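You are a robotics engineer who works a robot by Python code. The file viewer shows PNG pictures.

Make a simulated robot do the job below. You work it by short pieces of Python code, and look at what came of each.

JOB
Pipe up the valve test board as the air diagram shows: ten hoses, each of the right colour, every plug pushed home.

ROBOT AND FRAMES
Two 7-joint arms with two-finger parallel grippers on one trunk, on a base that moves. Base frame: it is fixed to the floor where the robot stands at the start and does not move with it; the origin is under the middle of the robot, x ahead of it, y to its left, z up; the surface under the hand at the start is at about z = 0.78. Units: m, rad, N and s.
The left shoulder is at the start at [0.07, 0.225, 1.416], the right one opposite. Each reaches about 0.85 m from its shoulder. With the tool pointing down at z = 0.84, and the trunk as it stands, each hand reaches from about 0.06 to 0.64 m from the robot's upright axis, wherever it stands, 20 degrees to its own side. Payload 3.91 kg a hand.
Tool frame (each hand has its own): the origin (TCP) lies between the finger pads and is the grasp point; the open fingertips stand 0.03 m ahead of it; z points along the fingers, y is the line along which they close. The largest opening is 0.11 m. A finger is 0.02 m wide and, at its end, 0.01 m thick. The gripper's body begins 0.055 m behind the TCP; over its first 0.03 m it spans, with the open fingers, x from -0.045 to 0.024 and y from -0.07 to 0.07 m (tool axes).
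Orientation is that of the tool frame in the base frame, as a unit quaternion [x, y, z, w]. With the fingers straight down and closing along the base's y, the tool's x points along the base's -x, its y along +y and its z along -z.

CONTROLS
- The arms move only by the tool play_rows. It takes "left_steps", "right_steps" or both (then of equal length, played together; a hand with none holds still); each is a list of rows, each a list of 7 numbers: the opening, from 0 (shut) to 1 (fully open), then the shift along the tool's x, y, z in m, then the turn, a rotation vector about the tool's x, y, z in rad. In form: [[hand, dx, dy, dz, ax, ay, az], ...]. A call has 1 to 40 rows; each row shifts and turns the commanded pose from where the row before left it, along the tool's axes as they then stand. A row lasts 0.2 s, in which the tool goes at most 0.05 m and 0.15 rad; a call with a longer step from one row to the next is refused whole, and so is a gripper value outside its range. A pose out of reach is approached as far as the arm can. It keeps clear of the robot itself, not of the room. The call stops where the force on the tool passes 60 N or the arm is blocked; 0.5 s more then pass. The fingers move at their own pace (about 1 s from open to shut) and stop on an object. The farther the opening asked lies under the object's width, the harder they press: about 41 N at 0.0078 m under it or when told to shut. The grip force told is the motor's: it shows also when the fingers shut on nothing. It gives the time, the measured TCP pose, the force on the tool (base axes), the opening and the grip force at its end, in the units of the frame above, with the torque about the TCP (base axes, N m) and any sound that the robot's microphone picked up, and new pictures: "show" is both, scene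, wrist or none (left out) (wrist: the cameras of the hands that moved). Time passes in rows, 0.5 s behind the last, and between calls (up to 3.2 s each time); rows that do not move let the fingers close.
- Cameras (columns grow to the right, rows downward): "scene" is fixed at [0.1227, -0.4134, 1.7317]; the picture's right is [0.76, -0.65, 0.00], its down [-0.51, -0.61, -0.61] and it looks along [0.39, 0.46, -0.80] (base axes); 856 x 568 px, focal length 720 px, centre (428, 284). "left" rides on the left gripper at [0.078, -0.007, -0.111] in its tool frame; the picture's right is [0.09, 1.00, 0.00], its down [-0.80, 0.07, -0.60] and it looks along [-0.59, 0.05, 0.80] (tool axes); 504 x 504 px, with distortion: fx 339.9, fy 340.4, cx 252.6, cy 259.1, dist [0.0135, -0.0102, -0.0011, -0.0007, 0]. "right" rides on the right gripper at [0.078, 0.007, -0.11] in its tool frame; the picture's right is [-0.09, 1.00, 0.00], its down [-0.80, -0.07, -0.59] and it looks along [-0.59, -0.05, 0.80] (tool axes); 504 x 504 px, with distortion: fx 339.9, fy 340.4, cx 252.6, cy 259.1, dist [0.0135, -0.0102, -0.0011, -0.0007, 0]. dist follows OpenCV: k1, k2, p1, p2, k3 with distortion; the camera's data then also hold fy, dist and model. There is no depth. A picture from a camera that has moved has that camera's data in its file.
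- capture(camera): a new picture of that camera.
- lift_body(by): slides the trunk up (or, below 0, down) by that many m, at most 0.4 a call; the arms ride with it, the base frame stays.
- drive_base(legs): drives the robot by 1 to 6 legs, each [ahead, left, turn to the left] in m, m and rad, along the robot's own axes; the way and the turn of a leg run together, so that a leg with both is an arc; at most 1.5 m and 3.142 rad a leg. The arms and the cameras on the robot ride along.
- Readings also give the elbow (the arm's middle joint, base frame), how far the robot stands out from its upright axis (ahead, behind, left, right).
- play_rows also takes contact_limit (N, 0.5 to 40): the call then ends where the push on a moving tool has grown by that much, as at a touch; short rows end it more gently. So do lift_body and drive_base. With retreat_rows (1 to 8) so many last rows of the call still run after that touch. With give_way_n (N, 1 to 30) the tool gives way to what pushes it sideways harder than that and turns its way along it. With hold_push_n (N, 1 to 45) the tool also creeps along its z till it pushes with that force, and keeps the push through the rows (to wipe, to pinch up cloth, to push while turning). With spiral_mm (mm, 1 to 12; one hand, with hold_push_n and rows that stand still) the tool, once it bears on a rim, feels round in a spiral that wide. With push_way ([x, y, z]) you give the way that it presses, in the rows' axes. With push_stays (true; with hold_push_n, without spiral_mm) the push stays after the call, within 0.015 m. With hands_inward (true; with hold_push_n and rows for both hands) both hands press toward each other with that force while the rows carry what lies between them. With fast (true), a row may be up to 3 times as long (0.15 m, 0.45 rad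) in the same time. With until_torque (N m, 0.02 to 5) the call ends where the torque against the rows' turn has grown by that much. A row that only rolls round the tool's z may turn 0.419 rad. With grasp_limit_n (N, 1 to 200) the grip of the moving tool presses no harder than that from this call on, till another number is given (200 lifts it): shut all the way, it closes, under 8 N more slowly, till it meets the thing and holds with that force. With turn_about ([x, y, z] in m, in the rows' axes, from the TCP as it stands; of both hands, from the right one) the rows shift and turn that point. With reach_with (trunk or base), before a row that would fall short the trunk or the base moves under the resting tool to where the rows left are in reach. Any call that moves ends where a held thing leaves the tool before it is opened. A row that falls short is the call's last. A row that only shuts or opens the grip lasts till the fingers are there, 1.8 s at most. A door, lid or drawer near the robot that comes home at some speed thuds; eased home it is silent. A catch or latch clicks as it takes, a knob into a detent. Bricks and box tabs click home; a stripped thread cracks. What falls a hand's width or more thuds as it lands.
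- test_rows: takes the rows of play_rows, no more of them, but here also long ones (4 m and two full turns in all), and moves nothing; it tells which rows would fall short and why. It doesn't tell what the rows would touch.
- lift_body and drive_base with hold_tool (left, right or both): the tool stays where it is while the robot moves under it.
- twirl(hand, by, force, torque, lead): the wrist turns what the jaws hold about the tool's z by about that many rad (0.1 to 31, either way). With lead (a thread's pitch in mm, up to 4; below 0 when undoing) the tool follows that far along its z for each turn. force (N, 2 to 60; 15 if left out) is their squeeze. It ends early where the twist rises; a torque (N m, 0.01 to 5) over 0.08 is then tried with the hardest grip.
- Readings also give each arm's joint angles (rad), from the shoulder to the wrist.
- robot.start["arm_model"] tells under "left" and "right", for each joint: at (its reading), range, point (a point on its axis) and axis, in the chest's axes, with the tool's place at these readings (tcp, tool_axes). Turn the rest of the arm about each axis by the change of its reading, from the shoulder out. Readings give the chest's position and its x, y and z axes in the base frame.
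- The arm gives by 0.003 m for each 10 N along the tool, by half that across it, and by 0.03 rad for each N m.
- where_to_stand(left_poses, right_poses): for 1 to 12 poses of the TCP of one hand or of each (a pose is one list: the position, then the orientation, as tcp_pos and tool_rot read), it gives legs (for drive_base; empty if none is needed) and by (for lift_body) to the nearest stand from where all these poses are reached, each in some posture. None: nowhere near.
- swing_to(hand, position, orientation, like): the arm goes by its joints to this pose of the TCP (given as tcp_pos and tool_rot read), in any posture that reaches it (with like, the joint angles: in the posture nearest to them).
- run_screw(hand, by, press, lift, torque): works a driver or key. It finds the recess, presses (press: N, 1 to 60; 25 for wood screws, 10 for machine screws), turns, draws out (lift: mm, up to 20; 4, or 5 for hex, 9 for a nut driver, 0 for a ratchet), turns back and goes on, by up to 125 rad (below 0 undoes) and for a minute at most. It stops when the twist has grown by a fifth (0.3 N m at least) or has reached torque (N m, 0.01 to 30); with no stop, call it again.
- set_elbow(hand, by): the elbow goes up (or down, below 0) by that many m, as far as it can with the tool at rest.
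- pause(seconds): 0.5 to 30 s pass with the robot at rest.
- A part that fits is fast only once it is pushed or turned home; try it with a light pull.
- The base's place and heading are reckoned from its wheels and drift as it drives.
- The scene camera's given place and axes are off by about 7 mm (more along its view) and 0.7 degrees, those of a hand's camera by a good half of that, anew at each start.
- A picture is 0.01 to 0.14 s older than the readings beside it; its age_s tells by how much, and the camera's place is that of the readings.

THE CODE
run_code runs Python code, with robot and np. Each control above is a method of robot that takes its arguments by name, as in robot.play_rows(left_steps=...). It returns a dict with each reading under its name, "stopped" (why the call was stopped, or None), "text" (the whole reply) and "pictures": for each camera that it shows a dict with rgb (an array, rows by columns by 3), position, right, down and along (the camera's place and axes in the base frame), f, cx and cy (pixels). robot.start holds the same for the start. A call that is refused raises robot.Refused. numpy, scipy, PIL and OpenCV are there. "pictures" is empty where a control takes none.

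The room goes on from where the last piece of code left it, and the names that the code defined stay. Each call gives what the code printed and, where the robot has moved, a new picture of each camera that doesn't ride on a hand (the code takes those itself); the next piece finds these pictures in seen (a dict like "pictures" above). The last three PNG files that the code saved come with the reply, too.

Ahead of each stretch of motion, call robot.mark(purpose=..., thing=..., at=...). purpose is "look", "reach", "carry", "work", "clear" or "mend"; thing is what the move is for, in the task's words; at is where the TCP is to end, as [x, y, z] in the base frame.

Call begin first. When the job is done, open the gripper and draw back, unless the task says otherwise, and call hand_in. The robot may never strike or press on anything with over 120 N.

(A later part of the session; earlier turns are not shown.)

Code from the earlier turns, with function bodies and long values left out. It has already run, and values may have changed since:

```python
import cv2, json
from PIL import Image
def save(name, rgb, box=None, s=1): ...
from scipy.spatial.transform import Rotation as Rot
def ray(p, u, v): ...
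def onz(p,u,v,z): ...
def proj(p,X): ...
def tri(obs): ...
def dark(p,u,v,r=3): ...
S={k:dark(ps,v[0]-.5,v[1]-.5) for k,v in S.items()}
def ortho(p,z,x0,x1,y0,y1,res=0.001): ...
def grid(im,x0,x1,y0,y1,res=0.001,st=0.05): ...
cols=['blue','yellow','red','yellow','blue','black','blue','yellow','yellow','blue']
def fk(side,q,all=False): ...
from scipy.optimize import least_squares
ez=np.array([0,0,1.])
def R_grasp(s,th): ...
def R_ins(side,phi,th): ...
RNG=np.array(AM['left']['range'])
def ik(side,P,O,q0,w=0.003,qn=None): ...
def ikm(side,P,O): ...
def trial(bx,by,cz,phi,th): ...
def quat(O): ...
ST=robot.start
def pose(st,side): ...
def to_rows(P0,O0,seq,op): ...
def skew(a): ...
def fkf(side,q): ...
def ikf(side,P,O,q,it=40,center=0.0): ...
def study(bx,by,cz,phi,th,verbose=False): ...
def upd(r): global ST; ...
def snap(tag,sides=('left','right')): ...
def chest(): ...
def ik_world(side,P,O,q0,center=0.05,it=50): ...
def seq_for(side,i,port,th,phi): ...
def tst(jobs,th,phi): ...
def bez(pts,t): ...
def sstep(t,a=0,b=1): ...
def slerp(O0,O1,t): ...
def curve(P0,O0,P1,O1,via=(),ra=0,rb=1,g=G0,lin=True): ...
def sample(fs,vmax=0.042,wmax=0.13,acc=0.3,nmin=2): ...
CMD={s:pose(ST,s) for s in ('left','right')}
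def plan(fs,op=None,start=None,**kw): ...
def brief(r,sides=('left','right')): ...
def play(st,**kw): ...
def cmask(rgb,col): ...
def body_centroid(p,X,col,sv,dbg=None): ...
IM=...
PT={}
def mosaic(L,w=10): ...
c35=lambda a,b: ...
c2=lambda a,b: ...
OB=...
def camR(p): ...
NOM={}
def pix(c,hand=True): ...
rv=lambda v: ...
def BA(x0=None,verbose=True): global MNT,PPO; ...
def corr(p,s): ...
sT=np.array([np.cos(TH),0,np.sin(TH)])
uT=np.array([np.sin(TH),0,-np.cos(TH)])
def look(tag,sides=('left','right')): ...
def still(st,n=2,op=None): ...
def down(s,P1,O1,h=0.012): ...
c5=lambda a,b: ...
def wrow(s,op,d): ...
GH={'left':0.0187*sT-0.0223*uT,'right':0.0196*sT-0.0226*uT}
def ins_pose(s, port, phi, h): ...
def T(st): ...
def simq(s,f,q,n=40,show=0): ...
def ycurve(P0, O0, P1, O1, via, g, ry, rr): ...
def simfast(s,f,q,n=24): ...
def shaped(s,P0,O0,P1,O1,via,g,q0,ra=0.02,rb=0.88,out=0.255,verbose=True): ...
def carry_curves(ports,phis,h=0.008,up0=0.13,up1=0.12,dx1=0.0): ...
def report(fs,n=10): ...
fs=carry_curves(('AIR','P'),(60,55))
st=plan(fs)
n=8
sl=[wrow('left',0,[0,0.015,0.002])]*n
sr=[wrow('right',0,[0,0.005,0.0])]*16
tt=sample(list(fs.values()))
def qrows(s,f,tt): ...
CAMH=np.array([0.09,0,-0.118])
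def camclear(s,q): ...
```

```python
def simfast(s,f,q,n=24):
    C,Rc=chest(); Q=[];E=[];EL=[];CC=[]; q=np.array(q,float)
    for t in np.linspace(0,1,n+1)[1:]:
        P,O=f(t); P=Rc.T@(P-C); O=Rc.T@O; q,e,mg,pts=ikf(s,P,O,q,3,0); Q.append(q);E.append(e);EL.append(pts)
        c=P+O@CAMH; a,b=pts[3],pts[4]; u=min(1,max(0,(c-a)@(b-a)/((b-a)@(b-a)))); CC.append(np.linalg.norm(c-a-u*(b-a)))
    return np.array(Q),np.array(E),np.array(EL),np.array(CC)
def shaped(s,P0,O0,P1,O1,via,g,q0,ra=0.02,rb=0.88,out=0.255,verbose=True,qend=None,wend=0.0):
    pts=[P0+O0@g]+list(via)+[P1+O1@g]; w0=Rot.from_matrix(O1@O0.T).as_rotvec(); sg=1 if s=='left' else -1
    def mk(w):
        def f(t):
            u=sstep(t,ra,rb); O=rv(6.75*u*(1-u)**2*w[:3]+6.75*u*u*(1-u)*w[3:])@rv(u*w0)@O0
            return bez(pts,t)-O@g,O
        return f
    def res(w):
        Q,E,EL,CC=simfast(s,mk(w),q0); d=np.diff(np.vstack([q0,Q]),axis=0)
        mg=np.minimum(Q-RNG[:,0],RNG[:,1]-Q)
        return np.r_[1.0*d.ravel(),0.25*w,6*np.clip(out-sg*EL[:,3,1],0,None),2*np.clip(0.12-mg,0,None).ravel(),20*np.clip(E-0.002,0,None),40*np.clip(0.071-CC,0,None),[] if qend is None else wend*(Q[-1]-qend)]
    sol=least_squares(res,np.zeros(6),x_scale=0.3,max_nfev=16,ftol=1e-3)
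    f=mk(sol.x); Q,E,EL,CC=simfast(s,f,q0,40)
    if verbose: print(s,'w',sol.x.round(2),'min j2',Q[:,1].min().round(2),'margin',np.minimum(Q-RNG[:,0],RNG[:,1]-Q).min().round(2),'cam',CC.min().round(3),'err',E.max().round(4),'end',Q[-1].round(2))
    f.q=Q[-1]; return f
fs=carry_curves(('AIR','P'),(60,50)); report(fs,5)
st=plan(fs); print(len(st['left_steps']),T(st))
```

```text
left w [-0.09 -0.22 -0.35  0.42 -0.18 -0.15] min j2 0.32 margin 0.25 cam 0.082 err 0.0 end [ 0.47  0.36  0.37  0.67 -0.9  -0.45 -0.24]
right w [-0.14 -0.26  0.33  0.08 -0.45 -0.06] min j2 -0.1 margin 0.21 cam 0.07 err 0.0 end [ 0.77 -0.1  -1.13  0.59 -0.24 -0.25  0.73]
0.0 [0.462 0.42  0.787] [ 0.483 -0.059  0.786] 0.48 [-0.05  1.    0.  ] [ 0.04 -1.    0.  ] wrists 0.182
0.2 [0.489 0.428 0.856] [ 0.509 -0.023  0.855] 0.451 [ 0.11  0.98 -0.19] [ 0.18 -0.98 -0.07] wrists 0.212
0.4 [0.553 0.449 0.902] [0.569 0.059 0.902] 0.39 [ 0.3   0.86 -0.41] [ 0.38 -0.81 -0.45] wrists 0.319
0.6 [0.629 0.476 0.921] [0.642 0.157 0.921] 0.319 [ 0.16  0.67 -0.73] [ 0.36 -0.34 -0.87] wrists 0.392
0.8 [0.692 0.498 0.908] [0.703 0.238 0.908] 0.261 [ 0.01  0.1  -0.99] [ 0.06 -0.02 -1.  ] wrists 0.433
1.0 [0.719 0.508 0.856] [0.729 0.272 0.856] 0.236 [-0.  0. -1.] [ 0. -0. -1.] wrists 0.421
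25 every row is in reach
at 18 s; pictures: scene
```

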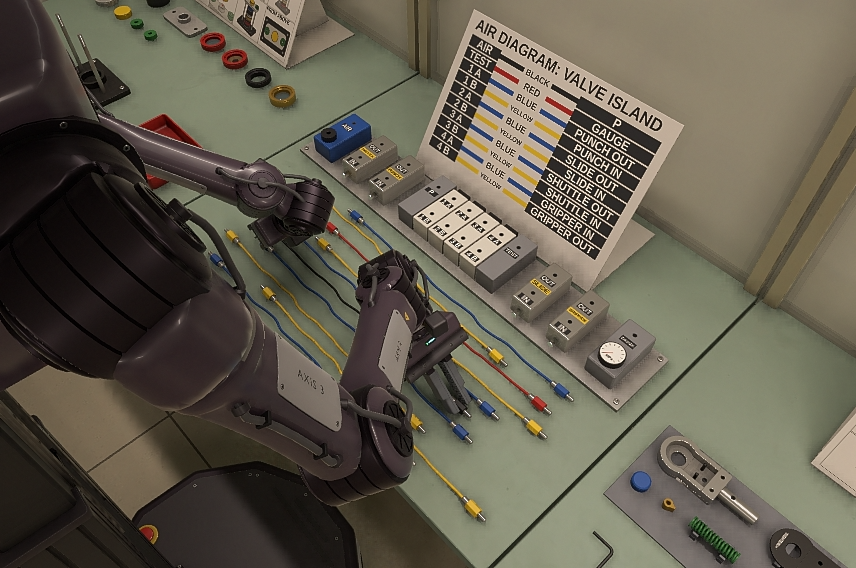

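```python
def sub(fs,a,b): return {s:(lambda t,f=f: f(a+(b-a)*t)) for s,f in fs.items()}
FS=fs
st=plan(sub(FS,0,0.62)); print(len(st['left_steps']),T(st))
robot.mark(purpose='carry',thing='black hose to AIR and P',at=[float(x) for x in FS['left'](1)[0]])
r=play(st)
a=look('c5a')
save('l.png',a['left']['p']['rgb'],None,2); save('r.png',a['right']['p']['rgb'],None,2)
save('s.png',robot.capture(camera='scene')['pictures']['scene']['rgb'],(200,0,600,330),3)
```

```text
18 every row is in reach
t 19.4 stopped stopped in row 4 (right hand): the arm was blocked (arm near the robot's body); the commanded pose is now the measured one
  left [0.4705 0.4033 0.8483] err mm [-147.6  -77.3  -96. ] mrad [ 839.  710. -201.] F [-1.5, -0.7, -0.3] open 0.0134 grip 41.1 q [ 0.19  0.55 -0.91  1.55 -0.04 -1.73 -0.68]
  right [ 0.4888 -0.0293  0.8487] err mm [-138.3 -184.5  -89.6] mrad [-1328.   791.   255.] F [0.0, 0.3, -0.3] open 0.0132 grip 40.6 q [ 0.35  0.36 -1.08  1.4  -0.18 -1.8  -0.52]
  >> left joints allow a turn about the tool's z of: [3.316, -0.175]
  >> right joints allow a turn about the tool's z of: [0.0, -3.316]
  >> stops so far: 1
  >> stopped in row 4 (right hand): the arm was blocked (arm near the robot's body); the commanded pose is now the measured one
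at 20 s; pictures: scene, l.png, r.png, s.png
```

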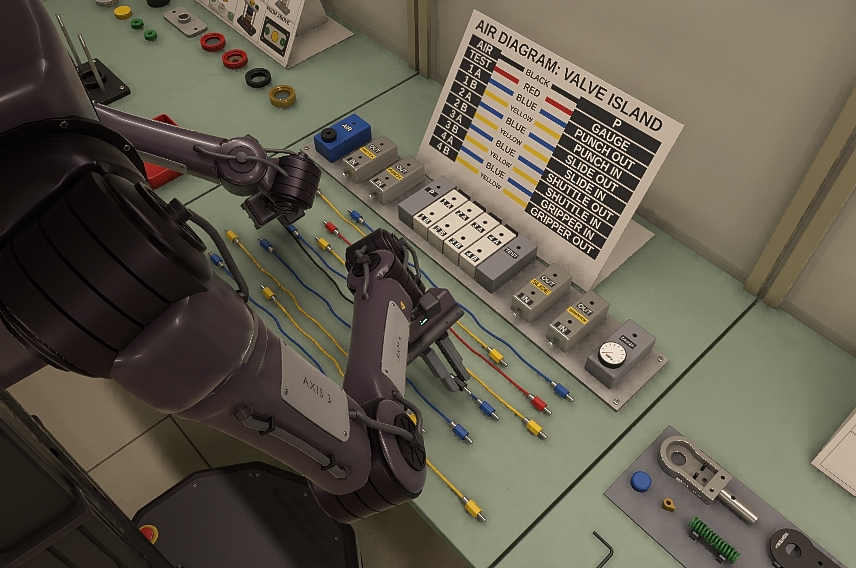

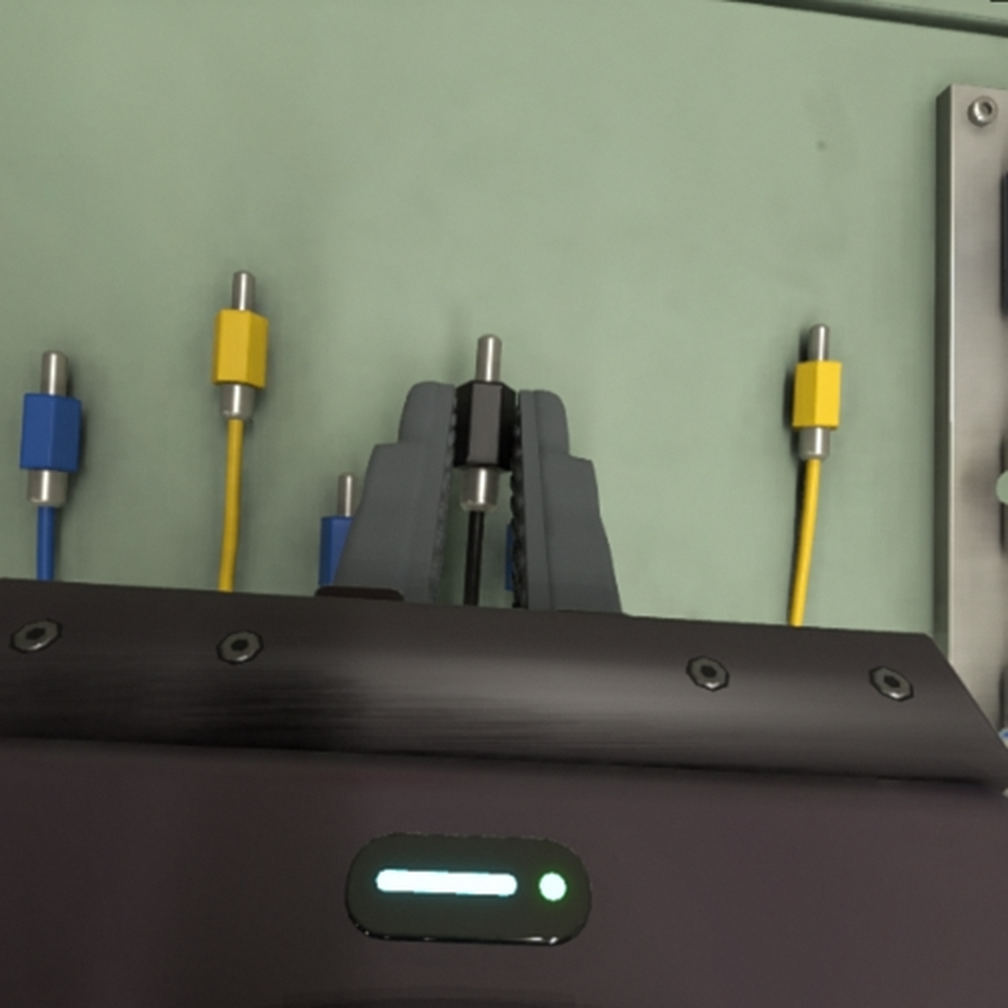

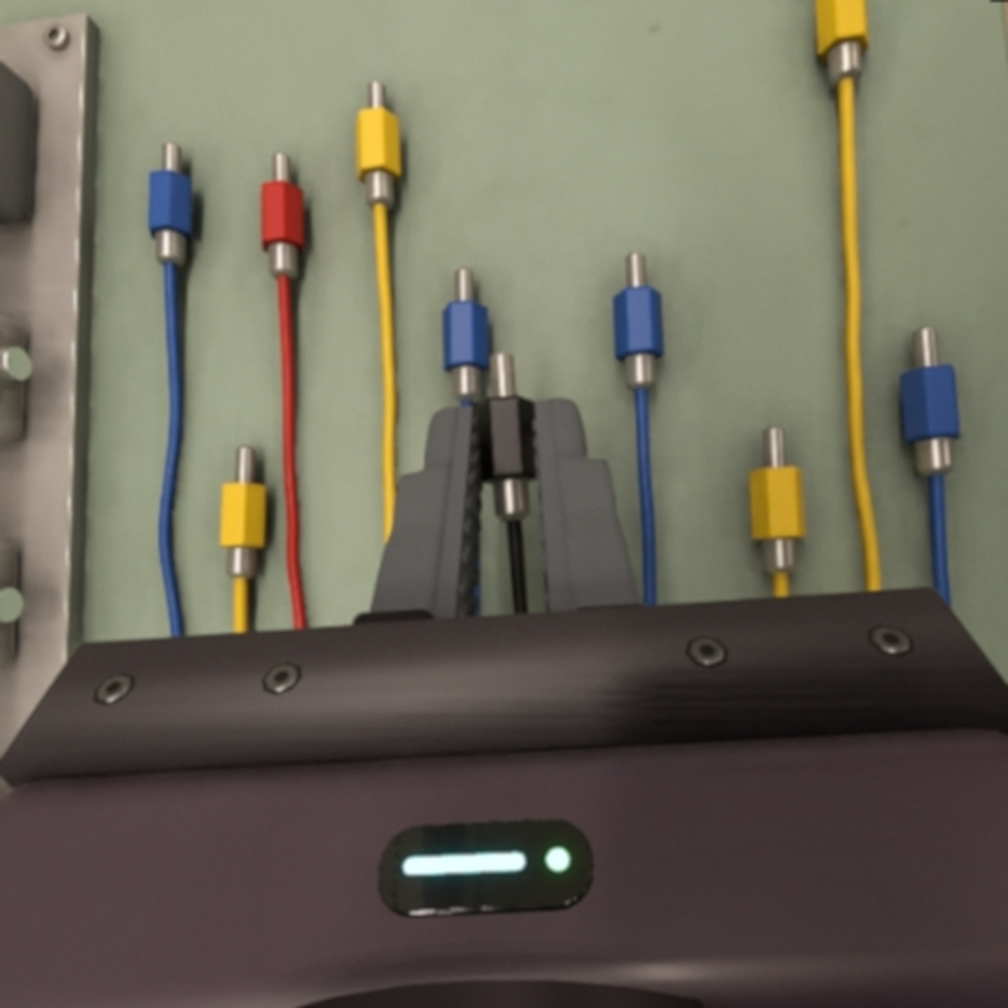

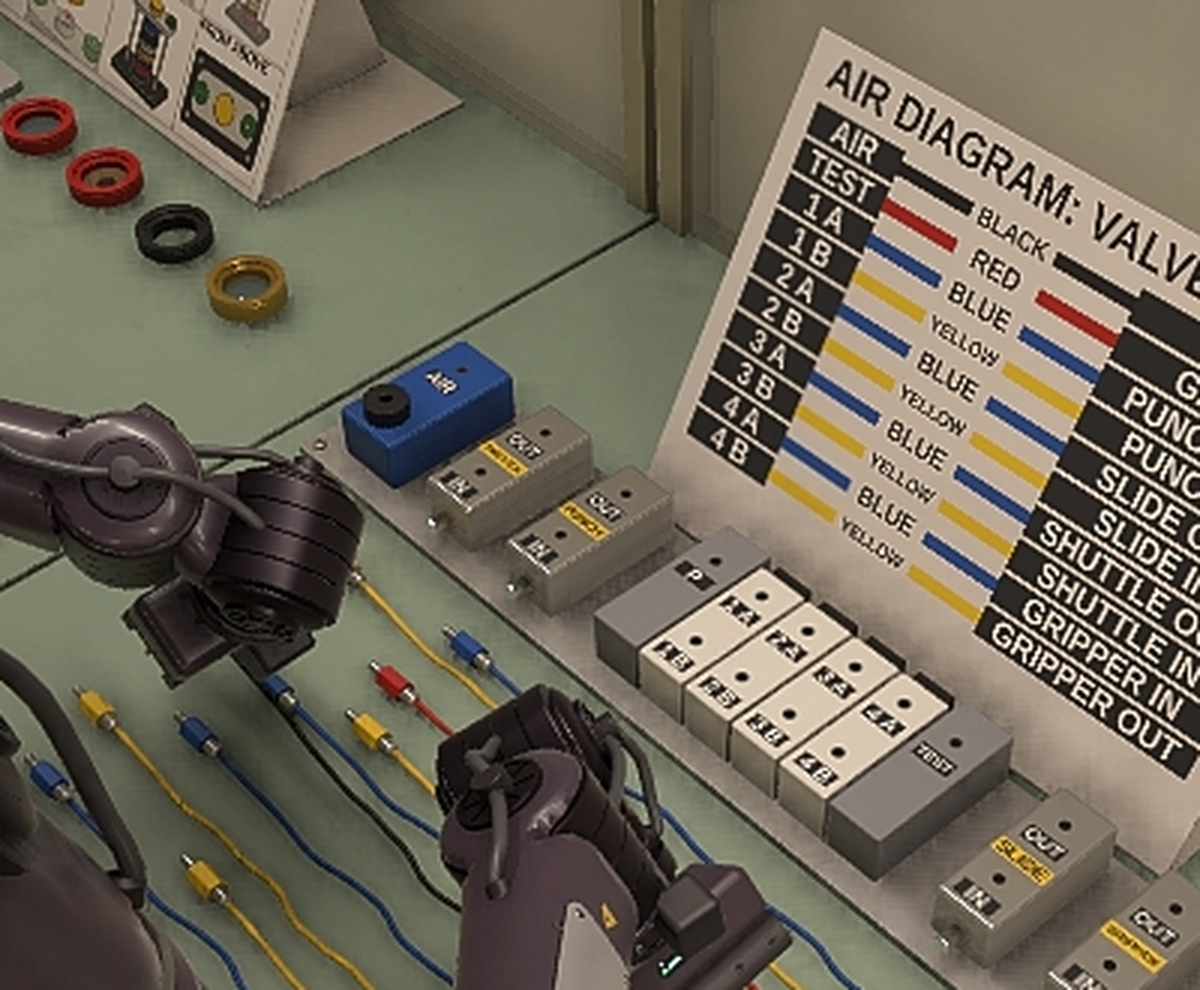

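```python
print(camclear('right',np.array(ST['right_joint angles'])),camclear('left',np.array(ST['left_joint angles'])))
def shaped(s,P0,O0,P1,O1,via,g,q0,ra=0.02,rb=0.88,out=0.255,verbose=True,qend=None,wend=0.0,cc=0.086,lin=False):
    pts=[P0+O0@g]+list(via)+[P1+O1@g]; w0=Rot.from_matrix(O1@O0.T).as_rotvec(); sg=1 if s=='left' else -1
    def mk(w):
        def f(t):
            v=min(1,max(0,(t-ra)/(rb-ra))); u=v*v*(3-2*v)
            if lin=='start': u=v+v*v-v**3
            if lin=='end': u=2*v*v-v**3
            O=rv(6.75*u*(1-u)**2*w[:3]+6.75*u*u*(1-u)*w[3:])@rv(u*w0)@O0
            return bez(pts,t)-O@g,O
        return f
    def res(w):
        Q,E,EL,CC=simfast(s,mk(w),q0); d=np.diff(np.vstack([q0,Q]),axis=0)
        mg=np.minimum(Q-RNG[:,0],RNG[:,1]-Q)
        return np.r_[1.0*d.ravel(),0.25*w,6*np.clip(out-sg*EL[:,3,1],0,None),2*np.clip(0.12-mg,0,None).ravel(),20*np.clip(E-0.002,0,None),30*np.clip(cc-CC,0,None),[] if qend is None else wend*(Q[-1]-qend)]
    sol=least_squares(res,np.zeros(6),x_scale=0.3,max_nfev=16,ftol=1e-3)
    f=mk(sol.x); Q,E,EL,CC=simfast(s,f,q0,40)
    if verbose: print(s,'w',sol.x.round(2),'min j2',Q[:,1].min().round(2),'margin',np.minimum(Q-RNG[:,0],RNG[:,1]-Q).min().round(2),'cam',CC[:8].round(3),CC.min().round(3),'err',E.max().round(4),'end',Q[-1].round(2))
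    f.q=Q[-1]; return f
def carry_curves(ports,phis,h=0.008,up0=0.13,up1=0.12,dx0=0.0,dx1=0.0):
    fs={}
    for s,port,phi in zip(('left','right'),ports,phis):
        P1,O1=ins_pose(s,port,phi,h); P0,O0=CMD[s]; g=GH[s]; a0=P0+O0@g; a1=P1+O1@g
        inw=np.array([dx0,-0.006 if s=='left' else 0.006,0])
        fs[s]=shaped(s,P0,O0,P1,O1,[a0+up0*ez+inw,a1+up1*ez+[dx1,0,0]],g,np.array(ST[s+'_joint angles']),ra=0,lin='start')
    return fs
fs=carry_curves(('AIR','P'),(60,50),up0=0.08,dx0=0.02); report(fs,10)
st=plan(fs); print(len(st['left_steps']),T(st))
```

```text
0.0709883511835315 0.08266298725582433
left w [-0.02 -0.12 -0.33  0.4  -0.23 -0.21] min j2 0.48 margin 0.32 cam [0.086 0.089 0.092 0.095 0.099 0.102 0.106 0.109] 0.086 err 0.0 end [ 0.46  0.48  0.04  0.7  -0.87 -0.22  0.02]
right w [-0.08 -0.1   0.55 -0.04 -0.52  0.08] min j2 -0.1 margin 0.26 cam [0.074 0.076 0.079 0.082 0.085 0.089 0.093 0.097] 0.074 err 0.0 end [ 0.74 -0.1  -1.05  0.6  -0.24 -0.27  0.65]
0.0 [0.471 0.42  0.826] [ 0.491 -0.047  0.826] 0.468 [-0.01  1.   -0.06] [ 0.09 -1.   -0.02] wrists 0.185
0.1 [0.483 0.421 0.85 ] [ 0.503 -0.037  0.85 ] 0.459 [ 0.16  0.96 -0.21] [ 0.37 -0.92 -0.13] wrists 0.251
0.2 [0.504 0.427 0.871] [ 0.524 -0.012  0.871] 0.439 [ 0.28  0.91 -0.31] [ 0.53 -0.81 -0.26] wrists 0.319
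0.3 [0.533 0.437 0.891] [0.552 0.024 0.891] 0.413 [ 0.33  0.86 -0.39] [ 0.58 -0.7  -0.41] wrists 0.371
0.4 [0.567 0.449 0.906] [0.584 0.068 0.906] 0.381 [ 0.32  0.8  -0.51] [ 0.57 -0.58 -0.58] wrists 0.404
0.5 [0.603 0.462 0.916] [0.618 0.115 0.916] 0.347 [ 0.25  0.7  -0.67] [ 0.5  -0.43 -0.75] wrists 0.422
0.6 [0.638 0.475 0.921] [0.651 0.161 0.921] 0.314 [ 0.16  0.52 -0.84] [ 0.37 -0.27 -0.89] wrists 0.433
0.7 [0.669 0.488 0.918] [0.681 0.204 0.918] 0.284 [ 0.07  0.27 -0.96] [ 0.2  -0.13 -0.97] wrists 0.438
0.8 [0.695 0.498 0.907] [0.706 0.239 0.907] 0.259 [ 0.01  0.06 -1.  ] [ 0.05 -0.03 -1.  ] wrists 0.437
0.9 [0.713 0.505 0.887] [0.723 0.263 0.887] 0.242 [ 0. -0. -1.] [ 0.  0. -1.] wrists 0.427
1.0 [0.719 0.508 0.856] [0.729 0.272 0.856] 0.236 [ 0. -0. -1.] [ 0.  0. -1.] wrists 0.421
24 every row is in reach
at 20 s; pictures: scene
```

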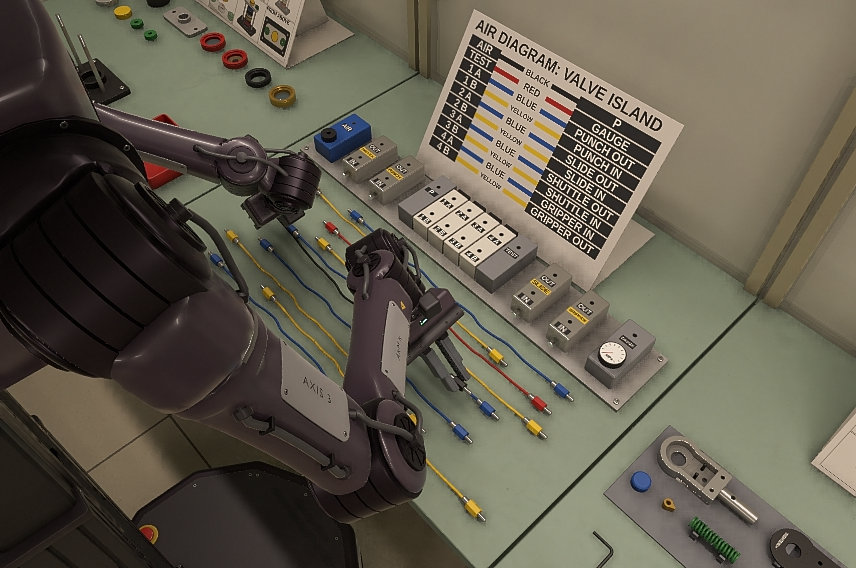

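```python
FS=fs
st=plan(sub(FS,0,0.6)); print(len(st['left_steps']),T(st))
robot.mark(purpose='carry',thing='black hose to AIR and P',at=[float(x) for x in FS['left'](1)[0]])
r=play(st)
def views(a,box=(200,0,700,420),s=2.4):
    save('h.png',np.hstack([a['left']['p']['rgb'][:330],a['right']['p']['rgb'][:330]]),None,1.6)
    save('s.png',robot.capture(camera='scene')['pictures']['scene']['rgb'],box,s)
a=look('c5b'); views(a)
```

```text
18 every row is in reach
t 23.7 stopped None
  left [0.6176 0.4804 0.9429] err mm [-1.6 -0.1  0.3] mrad [-2. -2. -3.] F [1.2, 0.2, -0.4] open 0.0134 grip 40.9 q [-0.04  0.67 -0.04  1.63 -0.7  -0.57 -0.01]
  right [0.6291 0.148  0.9385] err mm [-0.8 -0.9  0.7] mrad [-0. -3. -3.] F [0.2, -0.3, 0.3] open 0.0132 grip 40.4 q [ 0.59  0.53 -1.3   1.56  0.04 -0.59  0.35]
  >> left joints allow a turn about the tool's z of: [3.491, -2.618]
  >> right joints allow a turn about the tool's z of: [2.967, -4.538]
  >> stops so far: 1
at 24 s; pictures: scene, h.png, s.png
```

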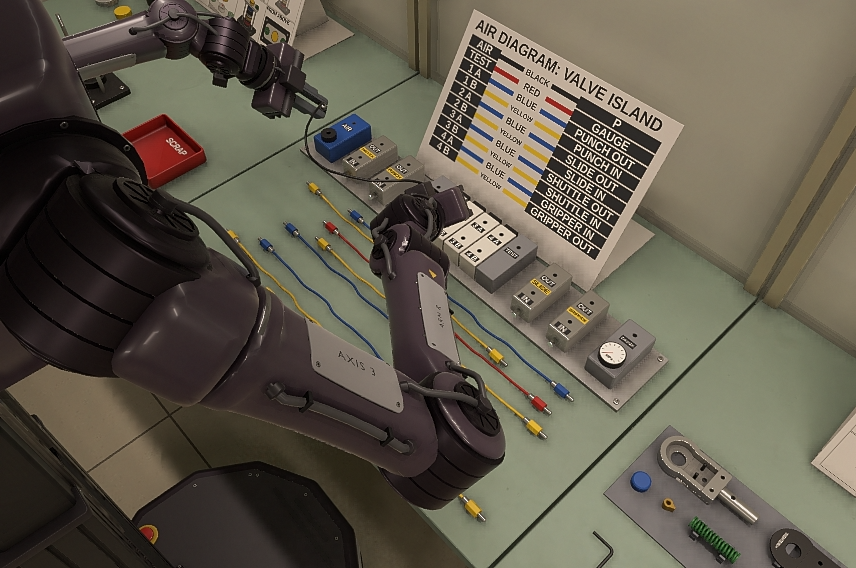

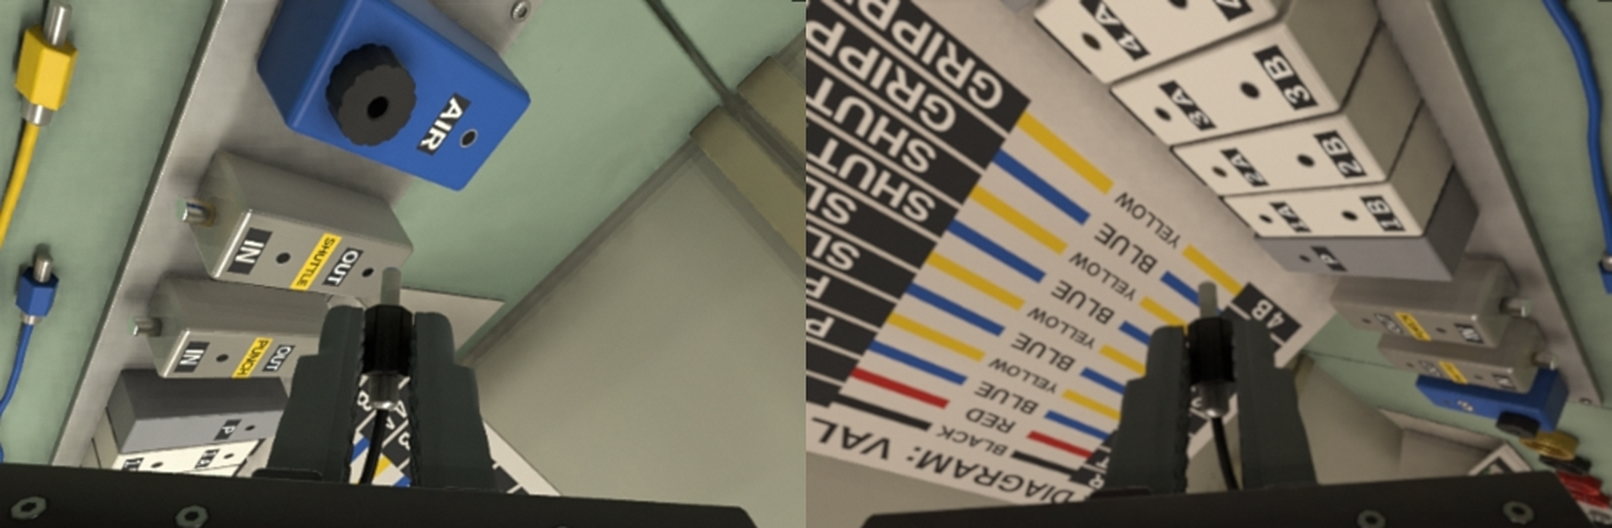

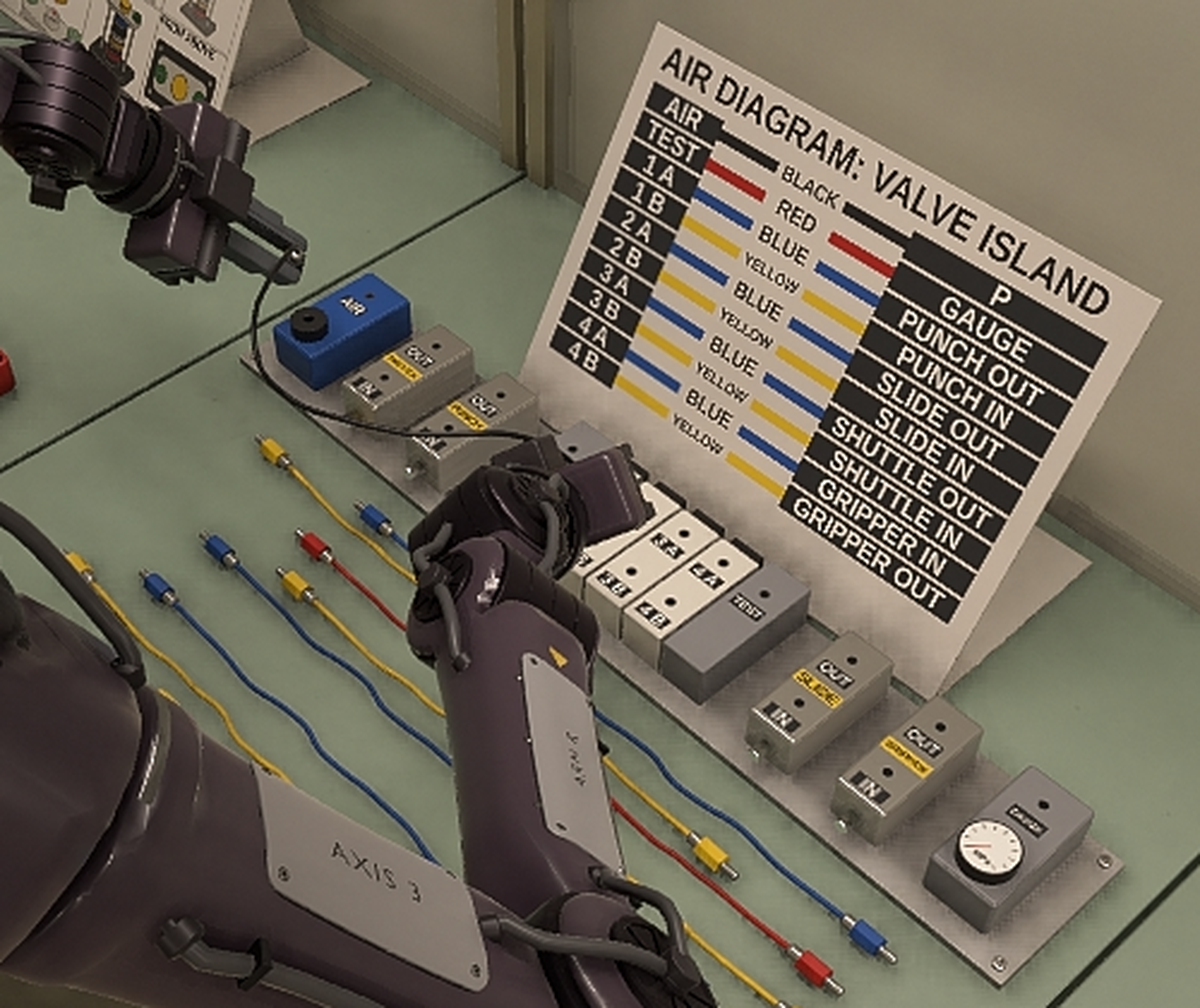

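```python
def hole_px(e,k,U=5):
    # centre of the port's dark spot, near its predicted place
    p=e['c']; X=PT[k]; c=proj(p,X)[0]; d=np.linalg.norm(X-p['position'])
    if (X-p['position'])@p['along']<0.05 or not(8<c[0]<496 and 8<c[1]<290): return None,None
    res=0.0002; n=45; xs=X[0]+res*np.arange(n,-n-1,-1); ys=X[1]+res*np.arange(n,-n-1,-1)
    Y,Xg=np.meshgrid(ys,xs); uv=proj(p,np.stack([Xg.ravel(),Y.ravel(),np.full(Xg.size,X[2])],1)).astype(np.float32)
    im=cv2.remap(p['rgb'],uv[:,0].reshape(Xg.shape),uv[:,1].reshape(Xg.shape),cv2.INTER_CUBIC)
    g=im.astype(float).sum(2); cx=cy=n; yy,xx=np.mgrid[:2*n+1,:2*n+1]
    for _ in range(4):
        rr=np.hypot(xx-cx,yy-cy); bg=np.median(g[(rr>24)&(rr<30)]); fg=np.percentile(g[rr<20],8)
        w=np.clip((bg-g)/max(bg-fg,1)-0.25,0,0.5)*(rr<24)
        if w.sum()<1: return None,None
        cx,cy=(w*xx).sum()/w.sum(),(w*yy).sum()/w.sum()
    W=np.array([X[0]+res*(n-cy),X[1]+res*(n-cx),X[2]]); im=im.copy(); cv2.circle(im,(int(round(cx)),int(round(cy))),17,(255,0,255),1)
    cv2.putText(im,k,(1,9),0,0.35,(255,255,0),1)
    return proj(p,W)[0],(im,W-X,np.degrees(np.arcsin((p['position'][2]-X[2])/d)),d)
def holes(e,keys=None):
    out={};ims=[]
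    for k in (keys or S):
        c,i=hole_px(e,k)
        if c is not None: out[k]=c; ims.append(i[0]); print(' ',e['side'],k,(i[1]*1e3).round(1)[:2],'elev %.0f dist %.3f'%i[2:])
    return out,ims
hl,i1=holes(a['left']); hr,i2=holes(a['right'])
save('a.png',mosaic(i1+i2,8),None,1.6)
```

```text
left AIR [ 4.1 -1.8] elev 40 dist 0.268
  left SHOUT [ 4.4 -3.2] elev 35 dist 0.298
  left SHIN [ 3.5 -3.2] elev 40 dist 0.266
  left PUOUT [ 5.6 -4.1] elev 30 dist 0.340
  left PUIN [ 3.7 -4.2] elev 33 dist 0.313
  left P [ 4.8 -5.4] elev 26 dist 0.395
  left 1A [ 4.8 -6. ] elev 24 dist 0.425
  left 1B [ 3.9 -6. ] elev 25 dist 0.404
  right AIR [2.  5.7] elev 14 dist 0.515
  right SHOUT [2.5 5.9] elev 16 dist 0.444
  right SHIN [1.7 5.5] elev 17 dist 0.422
  right PUOUT [2.9 5.6] elev 19 dist 0.383
  right PUIN [2.1 5.4] elev 20 dist 0.358
  right P [3.3 4.7] elev 22 dist 0.326
  right 1A [3.3 4.2] elev 24 dist 0.301
  right 1B [2.3 3.7] elev 28 dist 0.268
  right 2A [3.4 3.6] elev 26 dist 0.280
  right 2B [2.4 3.3] elev 30 dist 0.244
  right 3B [2.6 3. ] elev 34 dist 0.225
  right 3A [3.8 3.2] elev 28 dist 0.263
  right 4A [3.6 2.5] elev 30 dist 0.251
at 24 s; pictures: a.png
```

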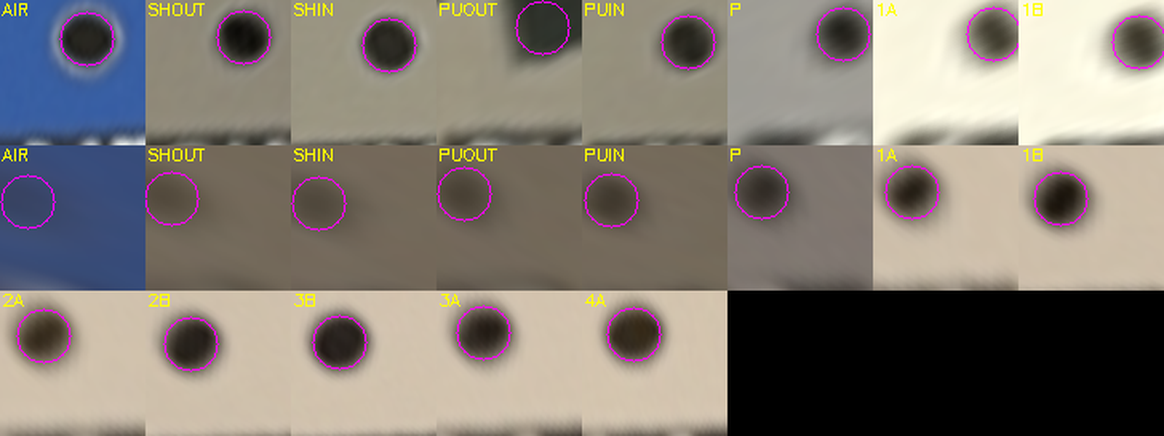

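```python
for k in('AIR','SHOUT','SHIN','PUIN','P','1A','1B'): OB.append(['c5bl',k,hl[k],0.3])
for k in('PUOUT','PUIN','P','1A','1B','2A','2B','3B','3A','4A'): OB.append(['c5br',k,hr[k],0.3])
def add_plugs(n,keys):
    e=IM[n]; dbg=[]
    for k in keys:
        c=body_centroid(corr(e['p'],e['side']),PT[k],cols[int(k[1])],None,dbg)
        if c is not None: OB.append([n,k,c,0.5])
    return dbg
d=add_plugs('c5al',['L1','L7','L9'])+add_plugs('c5ar',['R0','R1','R2','R3','R6','R7','R9'])+add_plugs('g5r',['R2','R4','R6','R7'])+add_plugs('g5l',['L7','L1'])
save('a.png',mosaic(d,8))
x,idx,sd=BA()
for k in S: print(k,PT[k],(sd[idx['P'+k]]*1e3).round(1))
```

```text
left [ 0.005   0.0006 -0.002  -0.0063  0.0008  0.0041] sd [0.0003 0.0005 0.0005 0.002  0.0017 0.0013]
right [-0.0013 -0.0018 -0.01   -0.0027 -0.0016  0.0025] sd [0.0004 0.0005 0.0005 0.0024 0.0018 0.0014]
scene [ 0.0049  0.0067  0.012   0.0114 -0.0025  0.0042] sd [0.0027 0.0026 0.0014 0.0022 0.0023 0.0014]
fing [0.0092 0.001  0.0296] sd [0.0002 0.0001 0.0005]
zp [0.7884] sd [0.0005]
zh [0.8268] sd [0.0006]
pp [-0.0541 -0.2061] sd [0.3596 0.376 ]
c5al 3 rms 0.14 [ 0.8  0.7  0.1  1.2 -1.4 -0.8]
c5ar 7 rms 0.1 [ 0.6 -0.2  0.1 -0.3 -1.  -0.1]
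c5bl 7 rms 0.03 [-0.4  0.  -0.7  0.8  1.6 -0.5]
c5br 10 rms 0.03 [ 0.2 -0.2 -0.1 -0.   0.2 -1.1]
drivel 12 rms 0.09 [-0.   0.2 -0.1  0.8  0.2  0.1]
driver 5 rms 0.05 [-0.3  0.  -0.2 -0.4  1.1  0.7]
g5l 2 rms 0.12 [-0.5 -0.5 -0.2 -0.8  0.7  0.3]
g5r 4 rms 0.12 [-0.6 -0.1 -0.2  0.2  1.2  0.1]
liftl 15 rms 0.17 [ 0.2  0.   0.4  0.4 -1.7 -0. ]
liftr 7 rms 0.15 [ 0.4  0.1  0.4  1.2 -1.8 -0.6]
pre0r 8 rms 0.26 [-0.   0.4  0.5  0.9 -0.3 -0.3]
pre1l 4 rms 0.22 [ 0.1 -0.2  0.1 -0.4 -0.2 -0. ]
pre1r 9 rms 0.11 [-0.1 -0.2  0.2 -0.5  0.4  0.8]
scene 41 rms 0.2 
start 22 rms 0.12 [ 2.2  2.1 -1.   0.4 -0.   1.5]
swingl 5 rms 0.35 [-0.4 -0.1 -0.3 -0.3  1.5 -0.3]
[[-0.1  0.3  0.2  0.2 -0.1  0.3  0.3 -0.5  0.2 -0.6  0.3 -0.  -0.1 -0.1 -0.   0.1]
 [ 0.3 -0.8  0.8 -0.3  0.2  0.1 -0.2 -0.1  0.3  0.7 -0.4 -0.2 -1.4  1.7  0.7 -0. ]]
AIR [0.7187 0.5075 0.8267] [0.6 0.5 0.6]
SHOUT [0.7218 0.4255 0.8269] [0.6 0.4 0.6]
SHIN [0.67   0.4233 0.8268] [0.5 0.4 0.6]
PUOUT [0.7247 0.3506 0.8268] [0.6 0.5 0.6]
PUIN [0.6729 0.3484 0.8268] [0.5 0.4 0.6]
P [0.728  0.2719 0.8268] [0.5 0.4 0.6]
1A [0.7296 0.2331 0.8268] [0.5 0.5 0.6]
1B [0.6778 0.2308 0.8267] [0.5 0.4 0.6]
2A [0.7311 0.1951 0.8269] [0.6 0.5 0.6]
2B [0.6793 0.193  0.8268] [0.5 0.5 0.6]
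3B [0.6809 0.1551 0.8268] [0.5 0.4 0.6]
3A [0.7327 0.1573 0.8269] [0.7 0.5 0.7]
4A [0.7344 0.1197 0.8268] [0.7 0.4 0.6]
4B [0.6825 0.1173 0.8268] [0.6 0.5 0.7]
TEST [0.736  0.0807 0.8268] [0.7 0.6 0.7]
SLOUT [0.7389 0.0019 0.8268] [0.7 0.6 0.7]
SLIN [ 0.6872 -0.0002  0.8268] [0.7 0.6 0.7]
GROUT [ 0.7422 -0.0727  0.8268] [0.7 0.6 0.7]
GRIN [ 0.6902 -0.0749  0.8268] [0.6 0.5 0.7]
GAUGE [ 0.7455 -0.1544  0.8268] [0.8 0.6 0.7]
at 24 s; pictures: a.png
```

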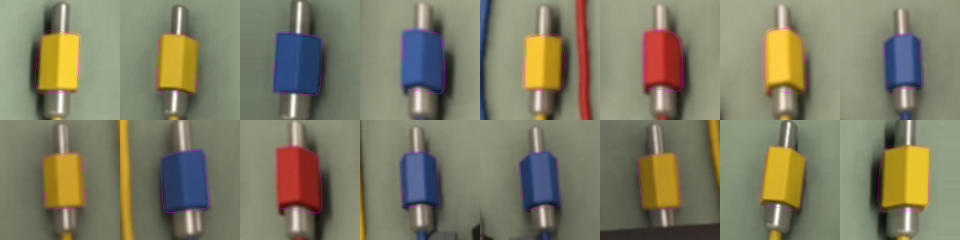

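```python
ZH=0.8268; ZP=0.7884
def cam_tool(s):
    q=dict(IM['start']['p']); q['position']=NOM[s][0]; q['right'],q['down'],q['along']=NOM[s][1].T; return corr(q,s)
def onu(s,px,u):
    o,d=ray(cam_tool(s),*px); return o+d*(u-o@uT)/(d@uT)
for s,u,tp,fe in(('left',-0.0206,(475,284),(445,731)),('right',-0.0209,(503,328),(537,757))):
    A=onu(s,c5(*tp),u);B=onu(s,c5(*fe),u); print(s,'tip s,y',A@sT,A[1],'ferrule',B@sT,B[1],'len',(A-B)@sT)
    GH[s]=(A@sT-0.0234)*sT+u*uT+np.array([0,A[1],0])
TIP=0.0234; print(GH)
fs={}
for s,port,phi in(('left','AIR',60),('right','P',50)):
    P1,O1=ins_pose(s,port,phi,0.0); O1=rv([0,np.radians(8),0])@O1; g=GH[s]
    a1=np.r_[PT[port][:2]+[0.04,0],0.985]; P0,O0=CMD[s]; a0=P0+O0@g
    fs[s]=shaped(s,P0,O0,a1-O1@g,O1,[a0*0.6+a1*0.4+0.035*ez],g,np.array(ST[s+'_joint angles']),ra=0,rb=1,lin='start')
report(fs,4)
st=plan(fs); print(len(st['left_steps']),T(st))
```

```text
left tip s,y 0.041831039744782104 -0.0001645397249911112 ferrule -0.0014019369814971497 -0.00032768207866633856 len 0.04323297672627926
right tip s,y 0.042275150504782345 0.00017718615184632996 ferrule -0.0012303378064124789 0.0005609720363404245 len 0.04350548831119483
{'left': array([-0.0006, -0.0002,  0.0276]), 'right': array([-0.0004,  0.0002,  0.0282])}
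left w [ 0.02 -0.01 -0.03  0.07 -0.05 -0.09] min j2 0.54 margin 0.31 cam [0.144 0.144 0.144 0.144 0.144 0.144 0.145 0.145] 0.144 err 0.0 end [ 0.69  0.54  0.    0.81 -1.14 -0.52  0.37]
right w [ 0.08 -0.09  0.03  0.27 -0.08  0.15] min j2 -0.05 margin 0.35 cam [0.146 0.147 0.149 0.15  0.152 0.154 0.155 0.157] 0.146 err 0.0 end [ 1.03 -0.05 -1.07  0.7  -0.66 -0.39  1.04]
0.0 [0.636 0.477 0.922] [0.649 0.16  0.921] 0.317 [ 0.16  0.52 -0.84] [ 0.37 -0.28 -0.89] wrists 0.434
0.2 [0.662 0.483 0.948] [0.675 0.184 0.948] 0.3 [ 0.11  0.42 -0.9 ] [ 0.34  0.   -0.94] wrists 0.474
0.5 [0.691 0.491 0.968] [0.703 0.21  0.967] 0.281 [ 0.03  0.29 -0.96] [ 0.17  0.21 -0.96] wrists 0.5
0.8 [0.723 0.499 0.98 ] [0.734 0.24  0.98 ] 0.259 [-0.08  0.11 -0.99] [-0.04  0.12 -0.99] wrists 0.468
1.0 [0.759 0.507 0.985] [0.768 0.272 0.985] 0.236 [-0.14 -0.   -0.99] [-0.14 -0.   -0.99] wrists 0.419
11 every row is in reach
at 24 s; pictures: scene
```

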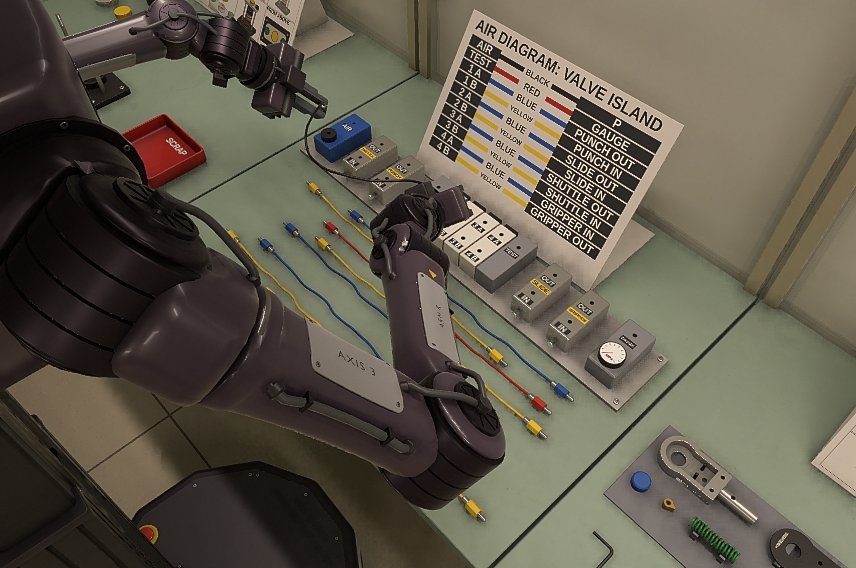

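```python
robot.mark(purpose='carry',thing='black hose to AIR and P',at=[float(x) for x in ins_pose('left','AIR',60,0.008)[0]])
r=play(st)
a=look('c5c'); views(a,(200,0,600,330),3)
```

```text
t 26.5 stopped None
  left [0.7424 0.5182 1.005 ] err mm [-1.2  0.3 -0.7] mrad [1. 1. 1.] F [0.6, -0.7, -0.5] open 0.0134 grip 41.2 q [ 0.65  0.55  0.    0.87 -1.15 -0.52  0.41]
  right [0.7544 0.2588 1.0059] err mm [-0.5  0.5 -0. ] mrad [3. 4. 1.] F [0.8, 0.4, -0.4] open 0.0132 grip 41.2 q [ 1.01 -0.02 -1.06  0.76 -0.67 -0.42  1.05]
  >> left joints allow a turn about the tool's z of: [4.887, -6.283]
  >> right joints allow a turn about the tool's z of: [1.92, -5.411]
  >> stops so far: 1
at 27 s; pictures: scene, h.png, s.png
```

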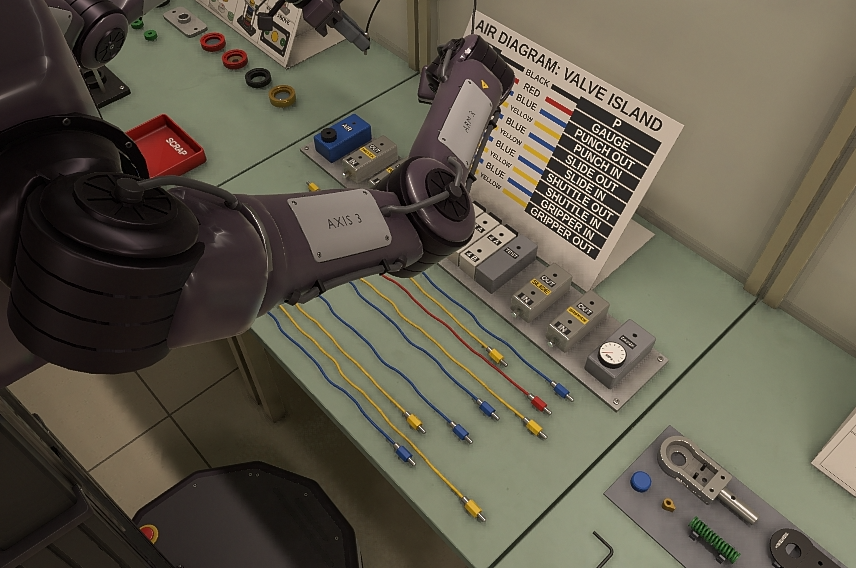

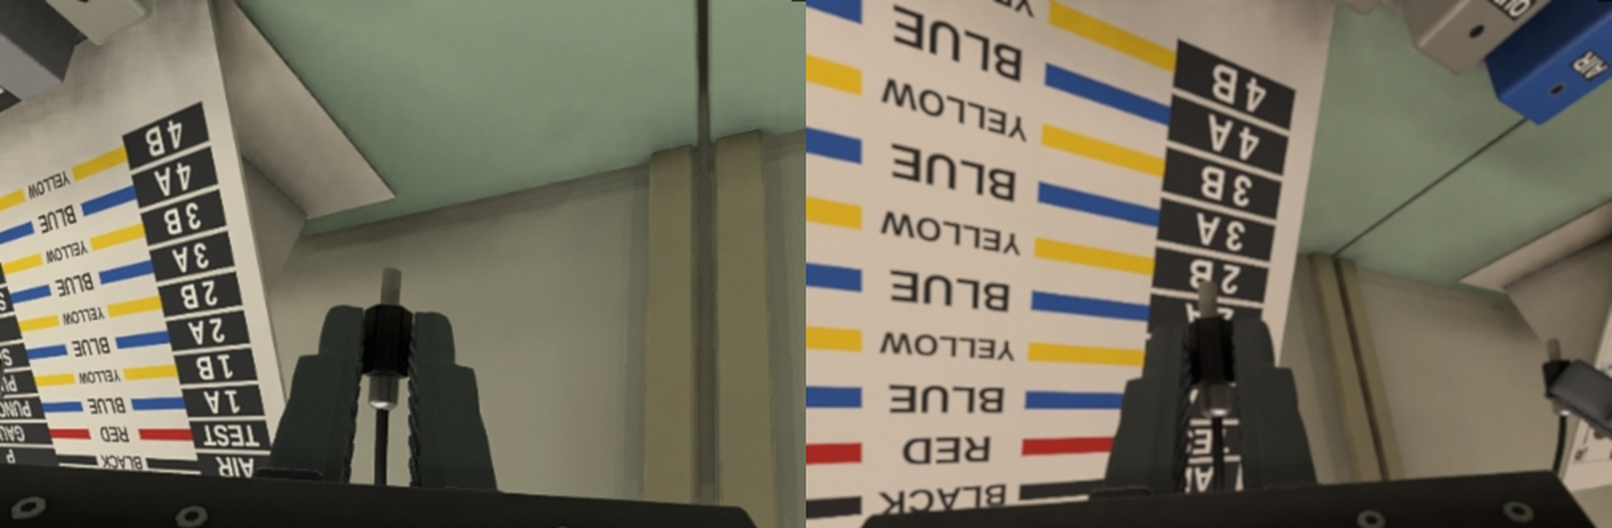

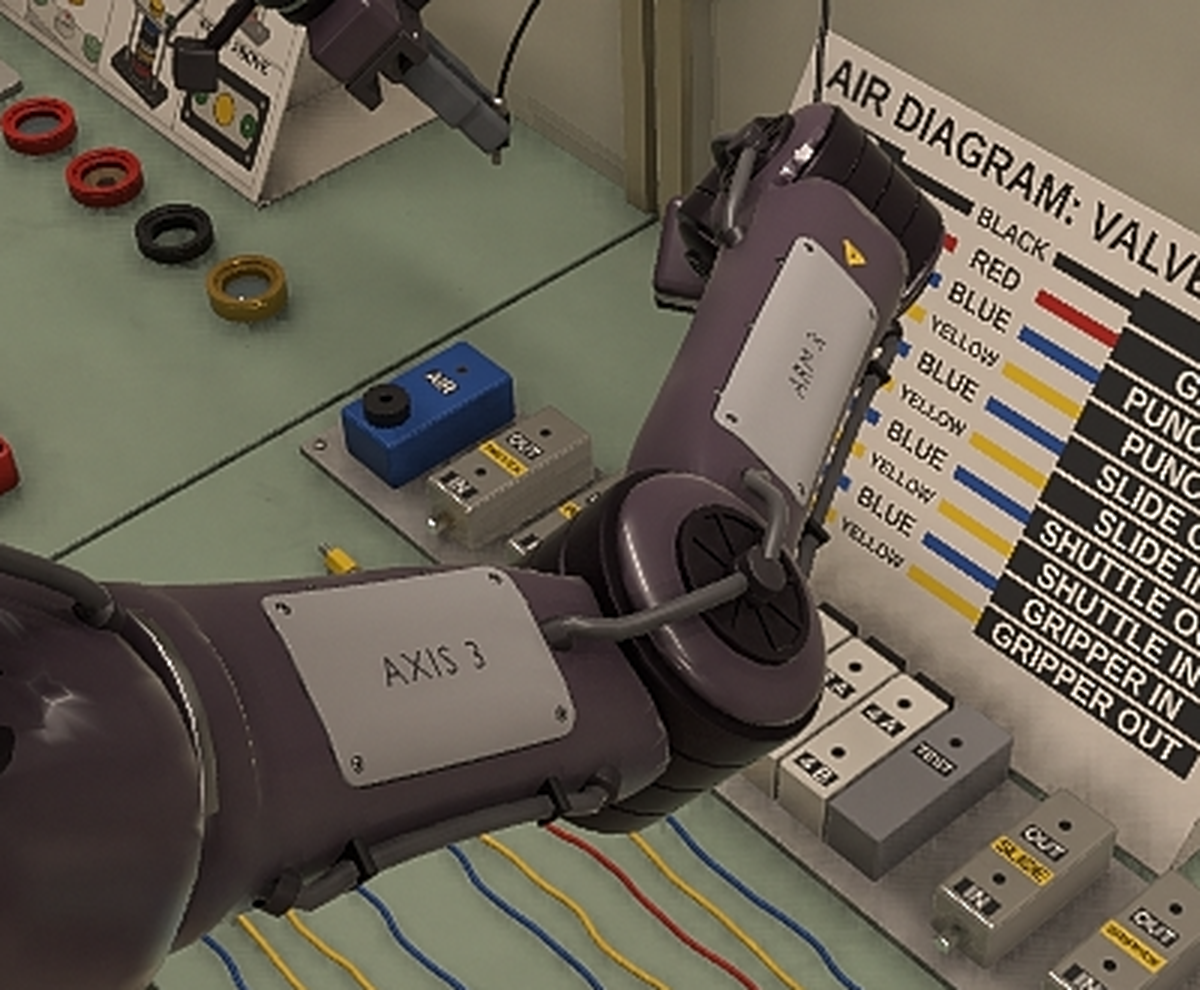

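```python
fs={}
for s,port,phi in(('left','AIR',60),('right','P',50)):
    P1,O1=ins_pose(s,port,phi,0.005); g=GH[s]
    fs[s]=curve(*CMD[s],P1,O1,via=[P1+O1@g+0.05*ez],g=g,rb=0.8)
st=plan(fs,vmax=0.03,acc=0.25); print(len(st['left_steps']),T(st))
robot.mark(purpose='carry',thing='black hose to AIR and P',at=[float(x) for x in fs['left'](1)[0]])
r=play(still(st,1))
a=look('h5'); views(a,(200,0,600,330),3)
def plug_lines(g,sv=None):
    sv=sT if sv is None else sv; y=np.array([0,1.,0]); L=[]
    for s0,s1,w in((-0.0198,-0.0098,0.0045),(-0.0098,0.0098,0.0072),(0.0098,TIP,0.0029)):
        L.append(np.array([g+s0*sv+w*y,g+s1*sv+w*y,g+s1*sv-w*y,g+s0*sv-w*y]))
    return L
def zoom(e,port=None,box=(205,130,295,270),U=7):
    s=e['side']; im=Image.fromarray(e['p']['rgb']).crop(box).resize(((box[2]-box[0])*U,(box[3]-box[1])*U),Image.BICUBIC)
    im=(255*(np.array(im)/255.)**0.7).astype(np.uint8); tp=lambda uv: np.round(((uv+.5-box[:2])*U-.5)*16).astype(np.int32)
    for Lq in plug_lines(GH[s]): cv2.polylines(im,[tp(proj(cam_tool(s),Lq))],True,(0,255,0),1,cv2.LINE_AA,4)
    if port:
        an=np.linspace(0,2*np.pi,30); ring=PT[port]+0.0033*np.stack([np.cos(an),np.sin(an),0*an],1)
        cv2.polylines(im,[tp(proj(e['cm'],ring))],True,(255,0,255),1,cv2.LINE_AA,4)
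    return im
save('z.png',np.hstack([zoom(a['left'],'AIR'),zoom(a['right'],'P')]))
```

```text
8 every row is in reach
t 29.8 stopped None
  left [0.7003 0.5173 0.8747] err mm [-0.6 -0.6  1.1] mrad [-3.  1. -1.] F [1.4, -0.4, -0.3] open 0.0134 grip 41.1 q [ 0.43  0.5  -0.01  0.76 -0.86 -0.19  0.08]
  right [0.7102 0.2581 0.8742] err mm [-1.9 -0.2  0.1] mrad [1. 1. 6.] F [-0.1, -0.6, -1.2] open 0.0132 grip 41.0 q [ 0.78 -0.05 -1.24  0.65 -0.23 -0.25  0.84]
  >> left joints allow a turn about the tool's z of: [4.887, -6.283]
  >> right joints allow a turn about the tool's z of: [1.396, -5.236]
  >> stops so far: 1
at 30 s; pictures: scene, h.png, s.png, z.png
```

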